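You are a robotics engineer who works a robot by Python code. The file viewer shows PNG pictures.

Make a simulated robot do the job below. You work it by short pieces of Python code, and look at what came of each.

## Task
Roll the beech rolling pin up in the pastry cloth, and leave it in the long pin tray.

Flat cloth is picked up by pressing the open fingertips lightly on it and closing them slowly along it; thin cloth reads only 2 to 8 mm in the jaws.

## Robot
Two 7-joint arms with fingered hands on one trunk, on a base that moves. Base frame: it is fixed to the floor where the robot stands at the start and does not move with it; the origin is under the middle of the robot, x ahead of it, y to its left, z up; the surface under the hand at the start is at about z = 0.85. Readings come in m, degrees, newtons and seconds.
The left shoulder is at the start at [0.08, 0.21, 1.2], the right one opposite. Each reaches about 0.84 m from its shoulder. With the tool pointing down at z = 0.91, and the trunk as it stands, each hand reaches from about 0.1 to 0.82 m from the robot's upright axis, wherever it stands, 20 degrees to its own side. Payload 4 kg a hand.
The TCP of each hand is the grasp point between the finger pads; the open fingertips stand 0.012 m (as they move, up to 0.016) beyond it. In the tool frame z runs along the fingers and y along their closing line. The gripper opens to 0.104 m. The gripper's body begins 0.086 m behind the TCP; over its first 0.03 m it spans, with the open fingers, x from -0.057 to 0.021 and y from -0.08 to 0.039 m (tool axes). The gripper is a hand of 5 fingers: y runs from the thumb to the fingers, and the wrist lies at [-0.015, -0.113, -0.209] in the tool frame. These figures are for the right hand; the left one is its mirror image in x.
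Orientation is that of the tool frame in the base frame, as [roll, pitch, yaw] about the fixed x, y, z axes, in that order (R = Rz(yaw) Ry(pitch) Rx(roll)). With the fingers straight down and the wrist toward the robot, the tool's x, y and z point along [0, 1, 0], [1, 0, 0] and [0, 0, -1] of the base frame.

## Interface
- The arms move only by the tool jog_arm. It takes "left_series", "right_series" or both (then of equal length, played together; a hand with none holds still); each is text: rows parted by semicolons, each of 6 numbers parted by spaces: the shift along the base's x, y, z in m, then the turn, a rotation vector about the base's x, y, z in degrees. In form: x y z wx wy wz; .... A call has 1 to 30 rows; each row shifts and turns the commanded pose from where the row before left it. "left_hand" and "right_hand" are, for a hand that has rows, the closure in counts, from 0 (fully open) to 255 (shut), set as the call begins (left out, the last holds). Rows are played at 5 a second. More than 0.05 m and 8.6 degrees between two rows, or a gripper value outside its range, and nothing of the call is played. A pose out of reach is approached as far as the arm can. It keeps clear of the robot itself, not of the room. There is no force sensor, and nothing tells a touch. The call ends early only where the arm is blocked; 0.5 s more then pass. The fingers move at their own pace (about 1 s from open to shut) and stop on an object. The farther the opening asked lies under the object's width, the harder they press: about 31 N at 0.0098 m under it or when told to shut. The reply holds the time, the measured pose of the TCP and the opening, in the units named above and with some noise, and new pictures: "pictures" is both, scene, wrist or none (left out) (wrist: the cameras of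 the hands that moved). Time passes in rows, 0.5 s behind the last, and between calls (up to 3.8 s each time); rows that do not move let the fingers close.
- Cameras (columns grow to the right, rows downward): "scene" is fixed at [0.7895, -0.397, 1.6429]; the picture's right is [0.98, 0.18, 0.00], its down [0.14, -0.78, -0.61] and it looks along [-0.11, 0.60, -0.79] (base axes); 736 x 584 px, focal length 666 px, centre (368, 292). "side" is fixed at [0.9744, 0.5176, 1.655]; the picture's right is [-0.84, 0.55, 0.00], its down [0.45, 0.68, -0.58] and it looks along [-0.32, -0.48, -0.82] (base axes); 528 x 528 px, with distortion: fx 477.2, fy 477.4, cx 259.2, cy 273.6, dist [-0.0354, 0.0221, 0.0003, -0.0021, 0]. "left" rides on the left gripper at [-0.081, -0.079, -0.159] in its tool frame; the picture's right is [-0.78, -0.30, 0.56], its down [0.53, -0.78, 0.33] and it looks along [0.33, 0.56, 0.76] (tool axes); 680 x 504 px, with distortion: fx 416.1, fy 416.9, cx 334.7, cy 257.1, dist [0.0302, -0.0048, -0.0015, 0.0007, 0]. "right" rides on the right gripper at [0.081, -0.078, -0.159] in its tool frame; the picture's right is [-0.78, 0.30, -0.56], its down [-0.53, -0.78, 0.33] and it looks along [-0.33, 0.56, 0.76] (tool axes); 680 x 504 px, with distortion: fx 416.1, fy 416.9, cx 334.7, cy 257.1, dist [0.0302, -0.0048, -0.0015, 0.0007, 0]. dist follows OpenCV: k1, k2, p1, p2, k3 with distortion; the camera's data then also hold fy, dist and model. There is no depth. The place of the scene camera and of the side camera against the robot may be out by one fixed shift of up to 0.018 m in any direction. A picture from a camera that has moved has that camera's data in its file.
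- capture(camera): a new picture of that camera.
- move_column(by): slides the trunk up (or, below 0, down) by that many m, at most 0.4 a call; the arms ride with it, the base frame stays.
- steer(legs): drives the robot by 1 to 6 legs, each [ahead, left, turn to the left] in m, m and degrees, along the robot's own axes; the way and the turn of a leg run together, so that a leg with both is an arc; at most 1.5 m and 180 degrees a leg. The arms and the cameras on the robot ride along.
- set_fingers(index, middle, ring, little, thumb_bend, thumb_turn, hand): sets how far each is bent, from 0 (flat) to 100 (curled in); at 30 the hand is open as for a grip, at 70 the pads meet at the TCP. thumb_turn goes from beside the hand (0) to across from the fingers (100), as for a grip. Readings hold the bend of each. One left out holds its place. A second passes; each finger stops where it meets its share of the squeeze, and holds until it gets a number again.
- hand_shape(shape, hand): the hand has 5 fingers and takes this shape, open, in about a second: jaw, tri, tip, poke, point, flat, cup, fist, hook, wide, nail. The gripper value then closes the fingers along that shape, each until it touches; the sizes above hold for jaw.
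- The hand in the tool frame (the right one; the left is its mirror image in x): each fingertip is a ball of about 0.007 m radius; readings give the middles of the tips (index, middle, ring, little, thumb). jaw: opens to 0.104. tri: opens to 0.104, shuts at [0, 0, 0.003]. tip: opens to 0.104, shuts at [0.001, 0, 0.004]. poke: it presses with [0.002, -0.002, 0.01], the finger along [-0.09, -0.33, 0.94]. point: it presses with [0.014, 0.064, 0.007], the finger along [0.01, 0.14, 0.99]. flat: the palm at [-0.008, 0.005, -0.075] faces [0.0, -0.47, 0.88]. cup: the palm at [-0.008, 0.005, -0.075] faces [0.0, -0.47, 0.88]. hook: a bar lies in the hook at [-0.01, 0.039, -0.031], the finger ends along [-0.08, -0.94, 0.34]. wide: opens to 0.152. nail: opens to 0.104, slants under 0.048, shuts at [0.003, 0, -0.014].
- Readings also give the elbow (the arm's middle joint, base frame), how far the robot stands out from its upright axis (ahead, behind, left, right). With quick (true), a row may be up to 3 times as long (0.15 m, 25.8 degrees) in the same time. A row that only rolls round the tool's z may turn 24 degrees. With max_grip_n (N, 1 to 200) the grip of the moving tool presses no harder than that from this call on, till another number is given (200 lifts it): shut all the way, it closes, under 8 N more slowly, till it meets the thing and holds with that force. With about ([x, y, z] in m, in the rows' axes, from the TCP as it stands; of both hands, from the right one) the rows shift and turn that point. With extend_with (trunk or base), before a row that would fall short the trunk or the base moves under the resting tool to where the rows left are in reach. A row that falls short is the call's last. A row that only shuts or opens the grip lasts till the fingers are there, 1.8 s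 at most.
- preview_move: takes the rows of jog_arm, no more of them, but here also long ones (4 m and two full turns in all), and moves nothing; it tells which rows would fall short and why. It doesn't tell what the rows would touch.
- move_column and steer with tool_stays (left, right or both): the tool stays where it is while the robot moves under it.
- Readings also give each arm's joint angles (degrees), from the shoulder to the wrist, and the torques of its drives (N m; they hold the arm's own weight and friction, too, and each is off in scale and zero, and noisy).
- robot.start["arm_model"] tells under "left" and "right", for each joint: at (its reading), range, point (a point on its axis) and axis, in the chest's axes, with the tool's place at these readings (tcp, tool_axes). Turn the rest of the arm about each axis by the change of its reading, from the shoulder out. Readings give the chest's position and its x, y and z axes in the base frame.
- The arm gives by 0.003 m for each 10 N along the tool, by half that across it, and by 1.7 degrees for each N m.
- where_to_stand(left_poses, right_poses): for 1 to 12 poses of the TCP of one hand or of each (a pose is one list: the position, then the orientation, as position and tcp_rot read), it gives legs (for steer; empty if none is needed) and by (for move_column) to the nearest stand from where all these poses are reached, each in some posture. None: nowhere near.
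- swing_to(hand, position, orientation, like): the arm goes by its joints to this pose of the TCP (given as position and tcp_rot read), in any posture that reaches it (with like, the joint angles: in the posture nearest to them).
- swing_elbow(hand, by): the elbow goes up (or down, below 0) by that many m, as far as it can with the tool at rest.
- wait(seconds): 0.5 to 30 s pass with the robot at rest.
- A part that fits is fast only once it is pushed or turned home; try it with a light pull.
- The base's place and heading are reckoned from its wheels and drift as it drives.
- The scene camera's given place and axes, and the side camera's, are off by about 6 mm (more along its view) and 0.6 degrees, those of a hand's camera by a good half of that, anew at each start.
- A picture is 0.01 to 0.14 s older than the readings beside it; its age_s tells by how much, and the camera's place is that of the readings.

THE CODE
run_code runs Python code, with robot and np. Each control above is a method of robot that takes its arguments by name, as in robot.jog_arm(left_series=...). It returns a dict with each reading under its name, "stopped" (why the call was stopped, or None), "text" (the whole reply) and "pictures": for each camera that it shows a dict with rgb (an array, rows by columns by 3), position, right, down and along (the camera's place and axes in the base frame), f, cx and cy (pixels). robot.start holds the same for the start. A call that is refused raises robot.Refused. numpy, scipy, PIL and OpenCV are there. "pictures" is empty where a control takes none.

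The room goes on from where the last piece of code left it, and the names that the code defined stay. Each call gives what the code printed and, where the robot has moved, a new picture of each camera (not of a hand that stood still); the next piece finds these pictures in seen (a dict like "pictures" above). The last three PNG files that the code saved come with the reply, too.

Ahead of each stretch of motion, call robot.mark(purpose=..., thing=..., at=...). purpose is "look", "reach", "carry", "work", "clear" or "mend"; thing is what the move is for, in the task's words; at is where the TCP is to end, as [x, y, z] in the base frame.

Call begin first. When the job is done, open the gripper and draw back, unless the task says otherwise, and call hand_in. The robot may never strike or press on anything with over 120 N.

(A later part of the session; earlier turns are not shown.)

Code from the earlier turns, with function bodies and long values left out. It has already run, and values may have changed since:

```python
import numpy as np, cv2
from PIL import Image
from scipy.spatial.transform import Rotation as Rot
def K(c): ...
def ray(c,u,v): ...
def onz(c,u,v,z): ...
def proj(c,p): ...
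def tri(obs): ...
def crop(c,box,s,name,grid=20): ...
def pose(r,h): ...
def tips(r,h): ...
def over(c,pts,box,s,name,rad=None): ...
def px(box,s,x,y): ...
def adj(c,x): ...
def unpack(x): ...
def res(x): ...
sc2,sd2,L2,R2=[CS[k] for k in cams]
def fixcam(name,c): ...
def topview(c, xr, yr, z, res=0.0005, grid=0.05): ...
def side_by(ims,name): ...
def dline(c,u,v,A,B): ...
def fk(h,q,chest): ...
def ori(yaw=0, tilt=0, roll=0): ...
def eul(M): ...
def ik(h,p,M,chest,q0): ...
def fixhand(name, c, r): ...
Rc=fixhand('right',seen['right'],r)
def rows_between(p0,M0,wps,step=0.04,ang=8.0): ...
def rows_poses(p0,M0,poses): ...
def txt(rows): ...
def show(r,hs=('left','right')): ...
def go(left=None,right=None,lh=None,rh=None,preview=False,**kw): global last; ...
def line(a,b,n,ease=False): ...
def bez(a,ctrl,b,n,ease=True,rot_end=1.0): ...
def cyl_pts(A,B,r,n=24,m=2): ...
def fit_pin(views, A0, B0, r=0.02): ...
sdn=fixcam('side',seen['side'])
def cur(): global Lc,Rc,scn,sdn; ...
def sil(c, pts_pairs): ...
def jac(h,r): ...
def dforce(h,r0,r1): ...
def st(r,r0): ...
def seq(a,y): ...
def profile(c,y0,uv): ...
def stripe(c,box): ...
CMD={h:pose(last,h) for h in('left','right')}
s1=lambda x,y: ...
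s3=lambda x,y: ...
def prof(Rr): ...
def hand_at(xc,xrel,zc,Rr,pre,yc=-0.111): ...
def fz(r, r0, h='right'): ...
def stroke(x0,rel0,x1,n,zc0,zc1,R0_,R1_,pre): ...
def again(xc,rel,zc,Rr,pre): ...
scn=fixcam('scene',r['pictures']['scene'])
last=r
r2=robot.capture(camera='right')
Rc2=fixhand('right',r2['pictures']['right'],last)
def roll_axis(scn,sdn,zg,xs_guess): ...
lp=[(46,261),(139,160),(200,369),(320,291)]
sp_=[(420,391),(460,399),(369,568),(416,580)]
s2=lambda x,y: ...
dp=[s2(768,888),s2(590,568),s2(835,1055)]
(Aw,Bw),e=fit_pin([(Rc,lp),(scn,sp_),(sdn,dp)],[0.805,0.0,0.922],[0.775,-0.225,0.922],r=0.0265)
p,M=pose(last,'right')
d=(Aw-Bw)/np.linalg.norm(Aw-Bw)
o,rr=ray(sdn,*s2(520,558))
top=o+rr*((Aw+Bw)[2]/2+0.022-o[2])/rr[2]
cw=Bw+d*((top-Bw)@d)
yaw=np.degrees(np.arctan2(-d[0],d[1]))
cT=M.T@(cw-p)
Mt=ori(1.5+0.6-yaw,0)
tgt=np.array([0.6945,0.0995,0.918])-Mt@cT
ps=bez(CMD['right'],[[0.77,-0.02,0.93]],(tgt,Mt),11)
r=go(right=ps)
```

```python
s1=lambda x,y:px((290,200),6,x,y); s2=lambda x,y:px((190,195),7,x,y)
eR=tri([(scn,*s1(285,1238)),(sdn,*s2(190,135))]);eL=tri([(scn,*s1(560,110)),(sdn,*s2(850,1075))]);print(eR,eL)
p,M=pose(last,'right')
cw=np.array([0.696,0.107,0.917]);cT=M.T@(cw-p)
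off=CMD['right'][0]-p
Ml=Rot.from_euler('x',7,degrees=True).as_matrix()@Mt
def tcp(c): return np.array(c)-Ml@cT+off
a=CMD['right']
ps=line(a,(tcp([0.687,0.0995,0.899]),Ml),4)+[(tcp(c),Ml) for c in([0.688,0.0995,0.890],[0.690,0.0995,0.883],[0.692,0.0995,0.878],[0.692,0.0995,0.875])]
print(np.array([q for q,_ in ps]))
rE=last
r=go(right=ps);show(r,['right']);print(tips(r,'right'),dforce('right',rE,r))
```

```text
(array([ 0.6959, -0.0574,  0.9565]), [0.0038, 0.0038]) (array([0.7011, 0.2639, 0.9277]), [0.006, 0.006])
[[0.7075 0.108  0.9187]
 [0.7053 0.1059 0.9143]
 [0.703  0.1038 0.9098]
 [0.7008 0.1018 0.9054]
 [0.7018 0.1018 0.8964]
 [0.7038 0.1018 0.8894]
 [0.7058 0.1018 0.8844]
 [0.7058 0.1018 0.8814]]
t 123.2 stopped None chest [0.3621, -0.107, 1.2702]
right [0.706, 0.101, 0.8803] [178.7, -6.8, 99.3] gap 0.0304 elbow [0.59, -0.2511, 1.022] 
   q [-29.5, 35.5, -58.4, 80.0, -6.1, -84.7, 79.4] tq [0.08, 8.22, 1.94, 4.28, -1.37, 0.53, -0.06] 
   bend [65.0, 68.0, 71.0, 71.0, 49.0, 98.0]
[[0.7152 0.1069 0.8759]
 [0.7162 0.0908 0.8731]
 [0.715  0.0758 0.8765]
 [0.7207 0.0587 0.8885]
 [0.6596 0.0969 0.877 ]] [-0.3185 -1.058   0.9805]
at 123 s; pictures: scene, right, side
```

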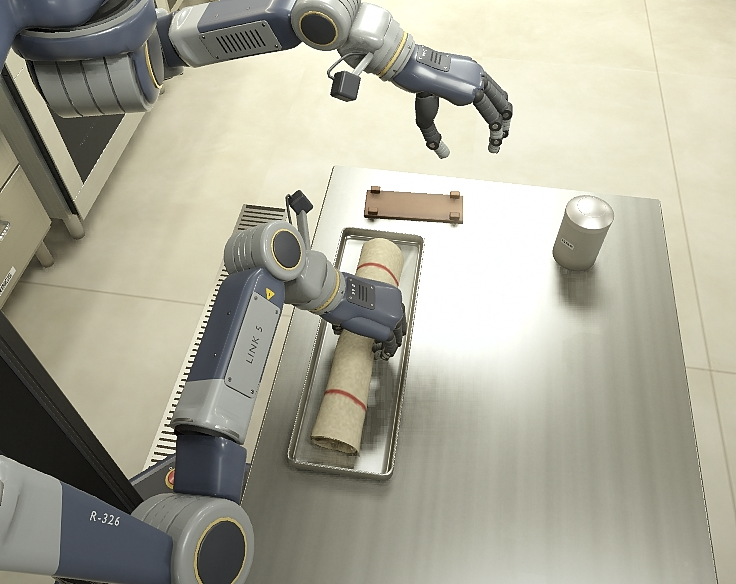

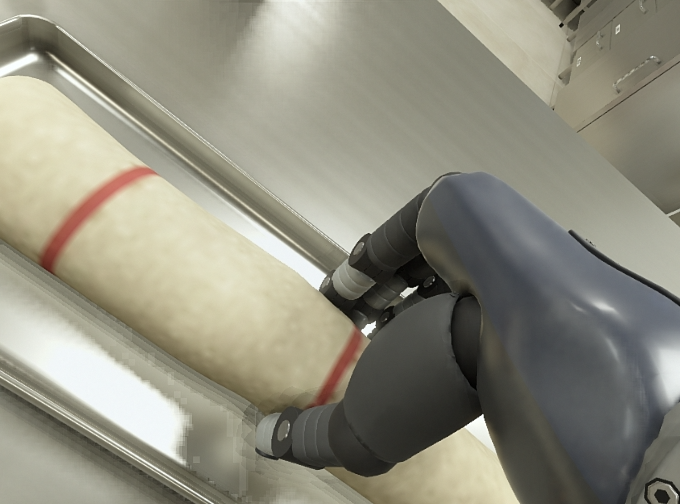

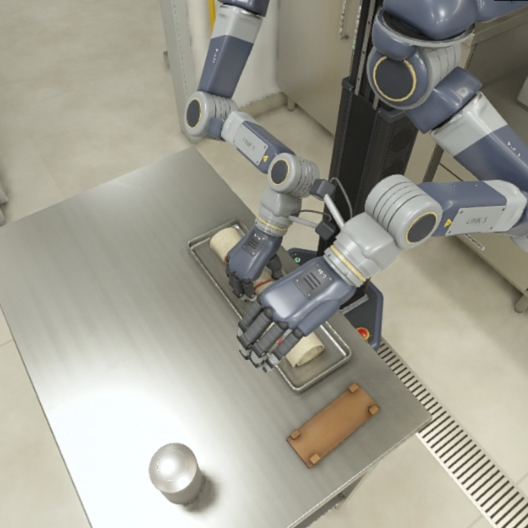

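```python
cur()
print('right stripe',tri([(scn,346,391.5),(sdn,231.5,250.5)]))
rF=last
for i in range(2):
    r=go(right=[(CMD['right'][0]+[0.0005,0,-0.004],Ml)]);F=dforce('right',rF,r);print(r['right_position'],r['right_bend'],F)
    if F[2]>2.2: break
print(tips(r,'right'))
```

```text
right stripe (array([ 0.6957, -0.0059,  0.8966]), [0.0047, 0.0047])
[0.7061, 0.1012, 0.8799] [65.0, 68.0, 71.0, 71.0, 49.0, 98.0] [ 0.3157 -0.0695  3.9397]
[[0.7153 0.1071 0.8755]
 [0.7163 0.091  0.8726]
 [0.7147 0.0748 0.8752]
 [0.7208 0.0589 0.8879]
 [0.6597 0.0971 0.8767]]
at 128 s; pictures: scene, side
```

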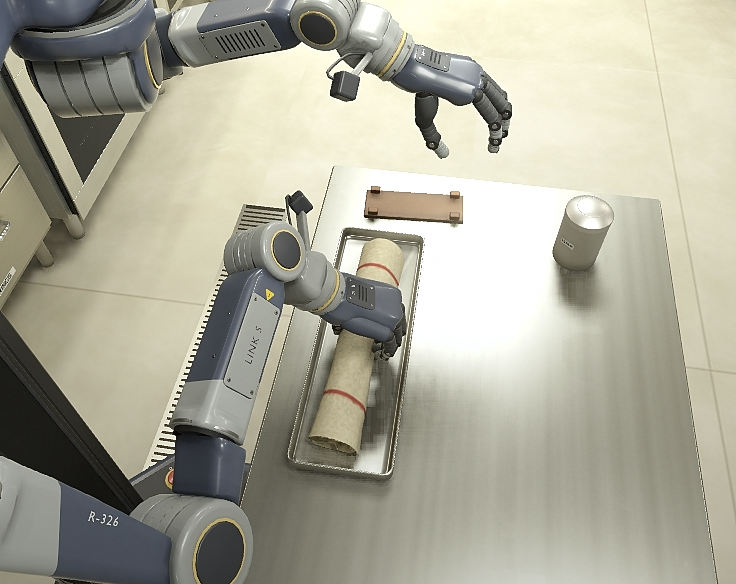

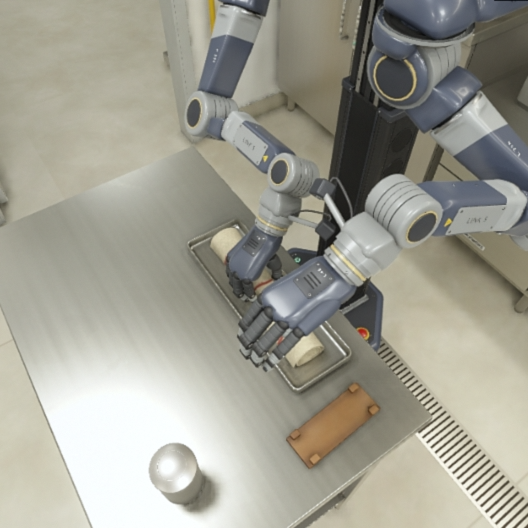

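```python
robot.mark(purpose='clear',thing='rolled-up pin',at=[0.72,0.0,1.0])
r=robot.set_fingers(index=52,middle=52,ring=54,little=54,thumb_bend=33,hand='right');last=r;show(r,['right']);print(tips(r,'right'))
```

```text
t 130.1 stopped None chest [0.3609, -0.1076, 1.2689]
right [0.7059, 0.0992, 0.8761] [178.9, -6.9, 99.3] gap 0.0679 elbow [0.5904, -0.2544, 1.0166] 
   q [-29.4, 35.2, -58.5, 79.7, -6.3, -84.2, 79.5] tq [-0.39, 7.62, 1.64, 4.03, -1.07, 0.36, -0.02] 
   bend [54.0, 56.0, 58.0, 54.0, 33.0, 100.0]
[[0.7308 0.1094 0.8714]
 [0.7332 0.0924 0.8712]
 [0.7331 0.0762 0.873 ]
 [0.7417 0.0607 0.8839]
 [0.6518 0.0856 0.8726]]
at 130 s; pictures: scene, right, side
```

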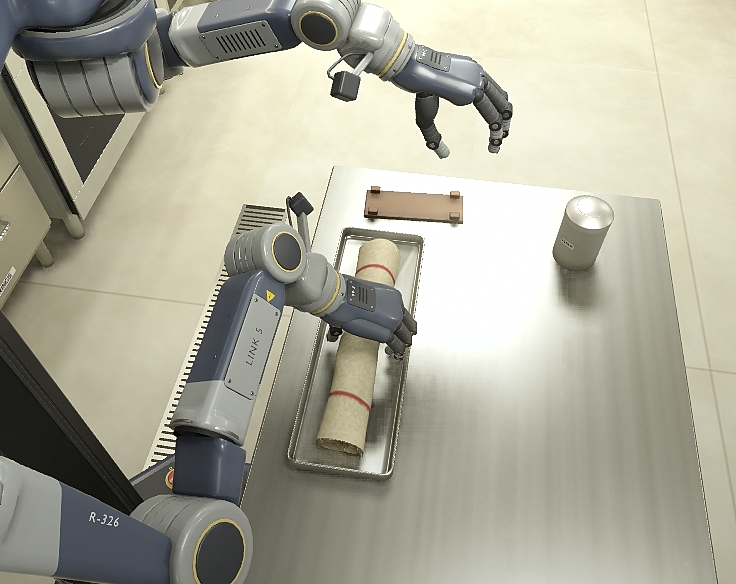

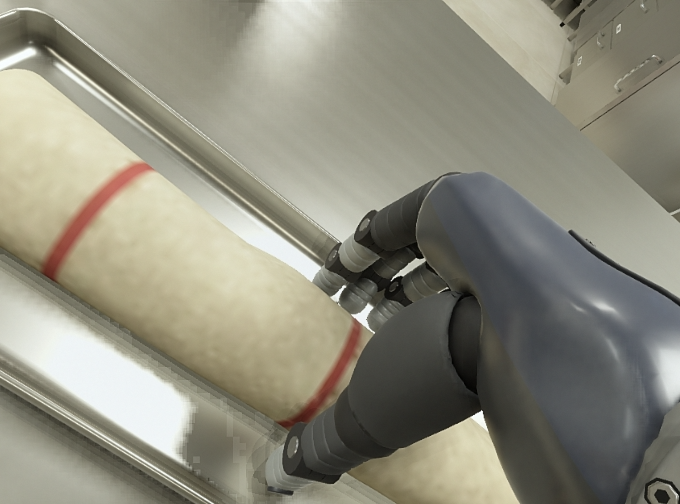

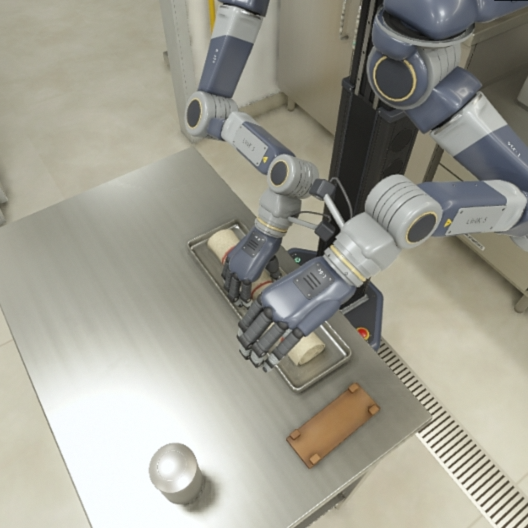

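```python
a=CMD['right']
r=go(right=[(a[0]+[0,0,d],Ml) for d in(0.008,0.02,0.036,0.054)])
a=CMD['right']
ps=bez(a,[a[0]+[0.02,-0.08,0.04]],([0.82,-0.24,1.05],ori(0,12)),11)
r=go(right=ps,rh=0);show(r)
```

```text
t 134.1 stopped None chest [0.3605, -0.1072, 1.2694]
left [0.7994, 0.2684, 1.0727] [160.2, 0.3, 89.7] gap 0.0486 elbow [0.3506, 0.3448, 1.1189] 
   q [106.4, 60.1, -82.5, 121.2, 58.4, -54.5, 9.6] tq [0.61, 9.61, 5.79, 2.14, -0.11, 1.13, -0.01] 
   bend [51.0, 51.0, 51.0, 51.0, 50.0, 100.0]
right [0.8216, -0.2421, 1.0513] [167.7, 0.2, 90.2] gap 0.102 elbow [0.5393, -0.3973, 0.9982] 
   q [31.0, 26.8, -53.1, 126.2, 0.5, -97.2, 27.8] tq [-0.94, 4.92, 1.28, 3.24, -0.78, 0.89, 0.06] 
   bend [30.0, 30.0, 30.0, 31.0, 30.0, 97.0]
at 134 s; pictures: scene, right, side
```

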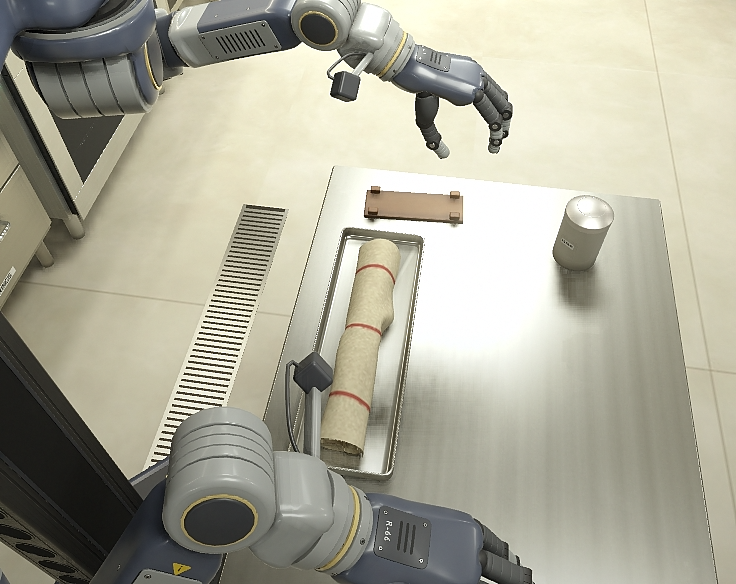

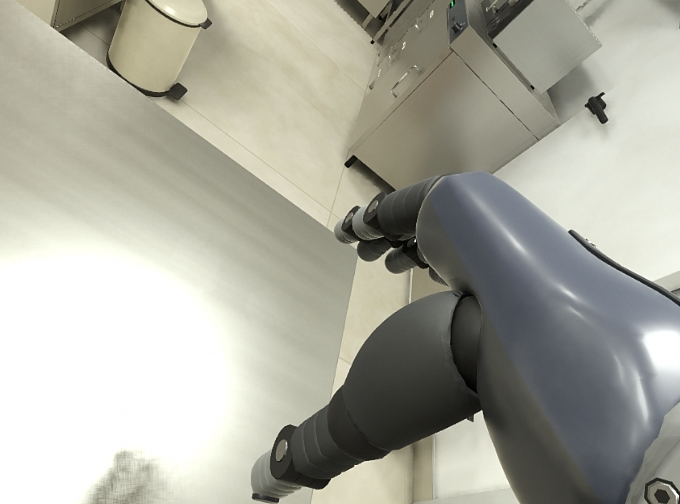

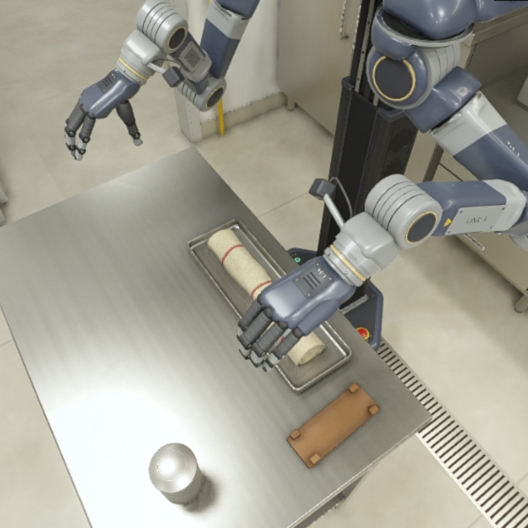

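```python
old=seen['scene']['rgb'].astype(float)
robot.wait(seconds=2)
scn=fixcam('scene',robot.capture(camera='scene')['pictures']['scene']);sdn=fixcam('side',robot.capture(camera='side')['pictures']['side'])
print('change',np.abs(scn['rgb'][230:470,320:420]-old[230:470,320:420]).mean())
def cr(c,box,s): return Image.fromarray(c['rgb']).crop(box).resize(((box[2]-box[0])*s,(box[3]-box[1])*s),Image.BICUBIC)
side_by([cr(scn,(280,170,480,490),4),cr(sdn,(180,210,400,480),4)],'final.png')
print('rest now',onz(scn,363,217,0.859),onz(scn,463,222,0.859),'start',onz(sc2,362.5,215,0.859),onz(sc2,461.5,224.5,0.859))
```

```text
change 1.2233194444444444
rest now [0.655  0.3284 0.859 ] [0.8127 0.3434 0.859 ] start [0.6535 0.3326 0.859 ] [0.8108 0.3376 0.859 ]
at 136 s; pictures: scene, side, final.png
```

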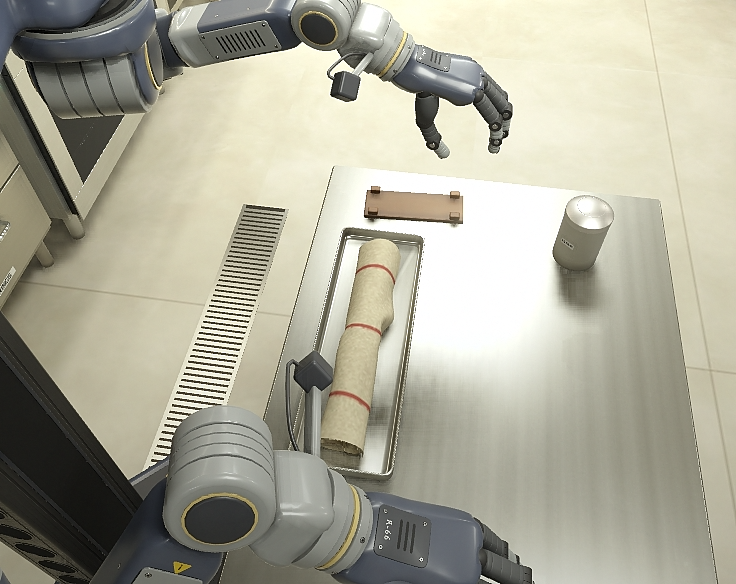

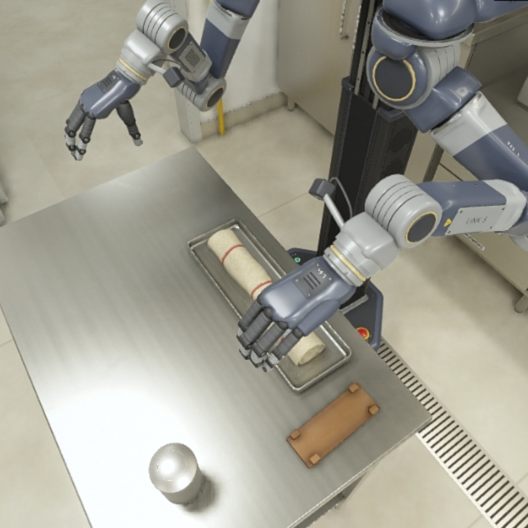

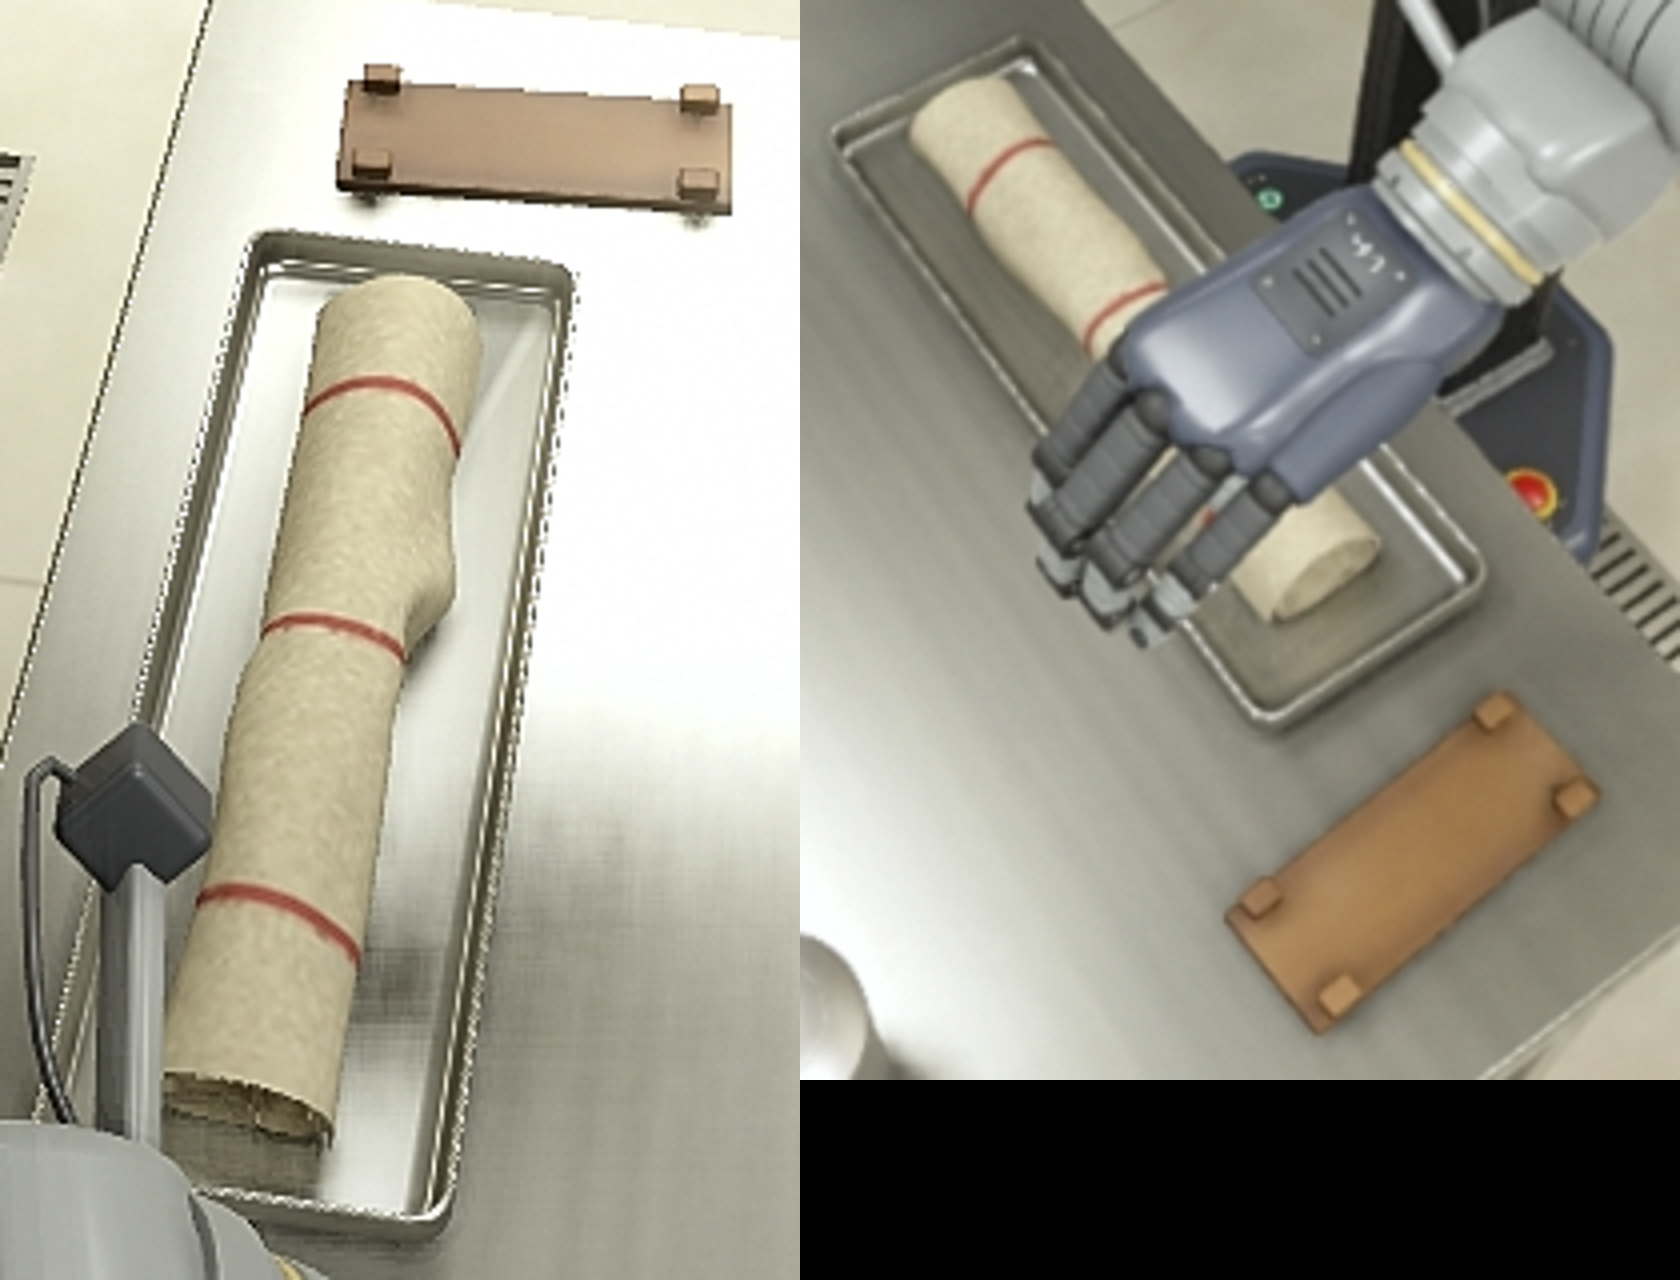

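Request:
hand_in()

```text
Handed in.
```

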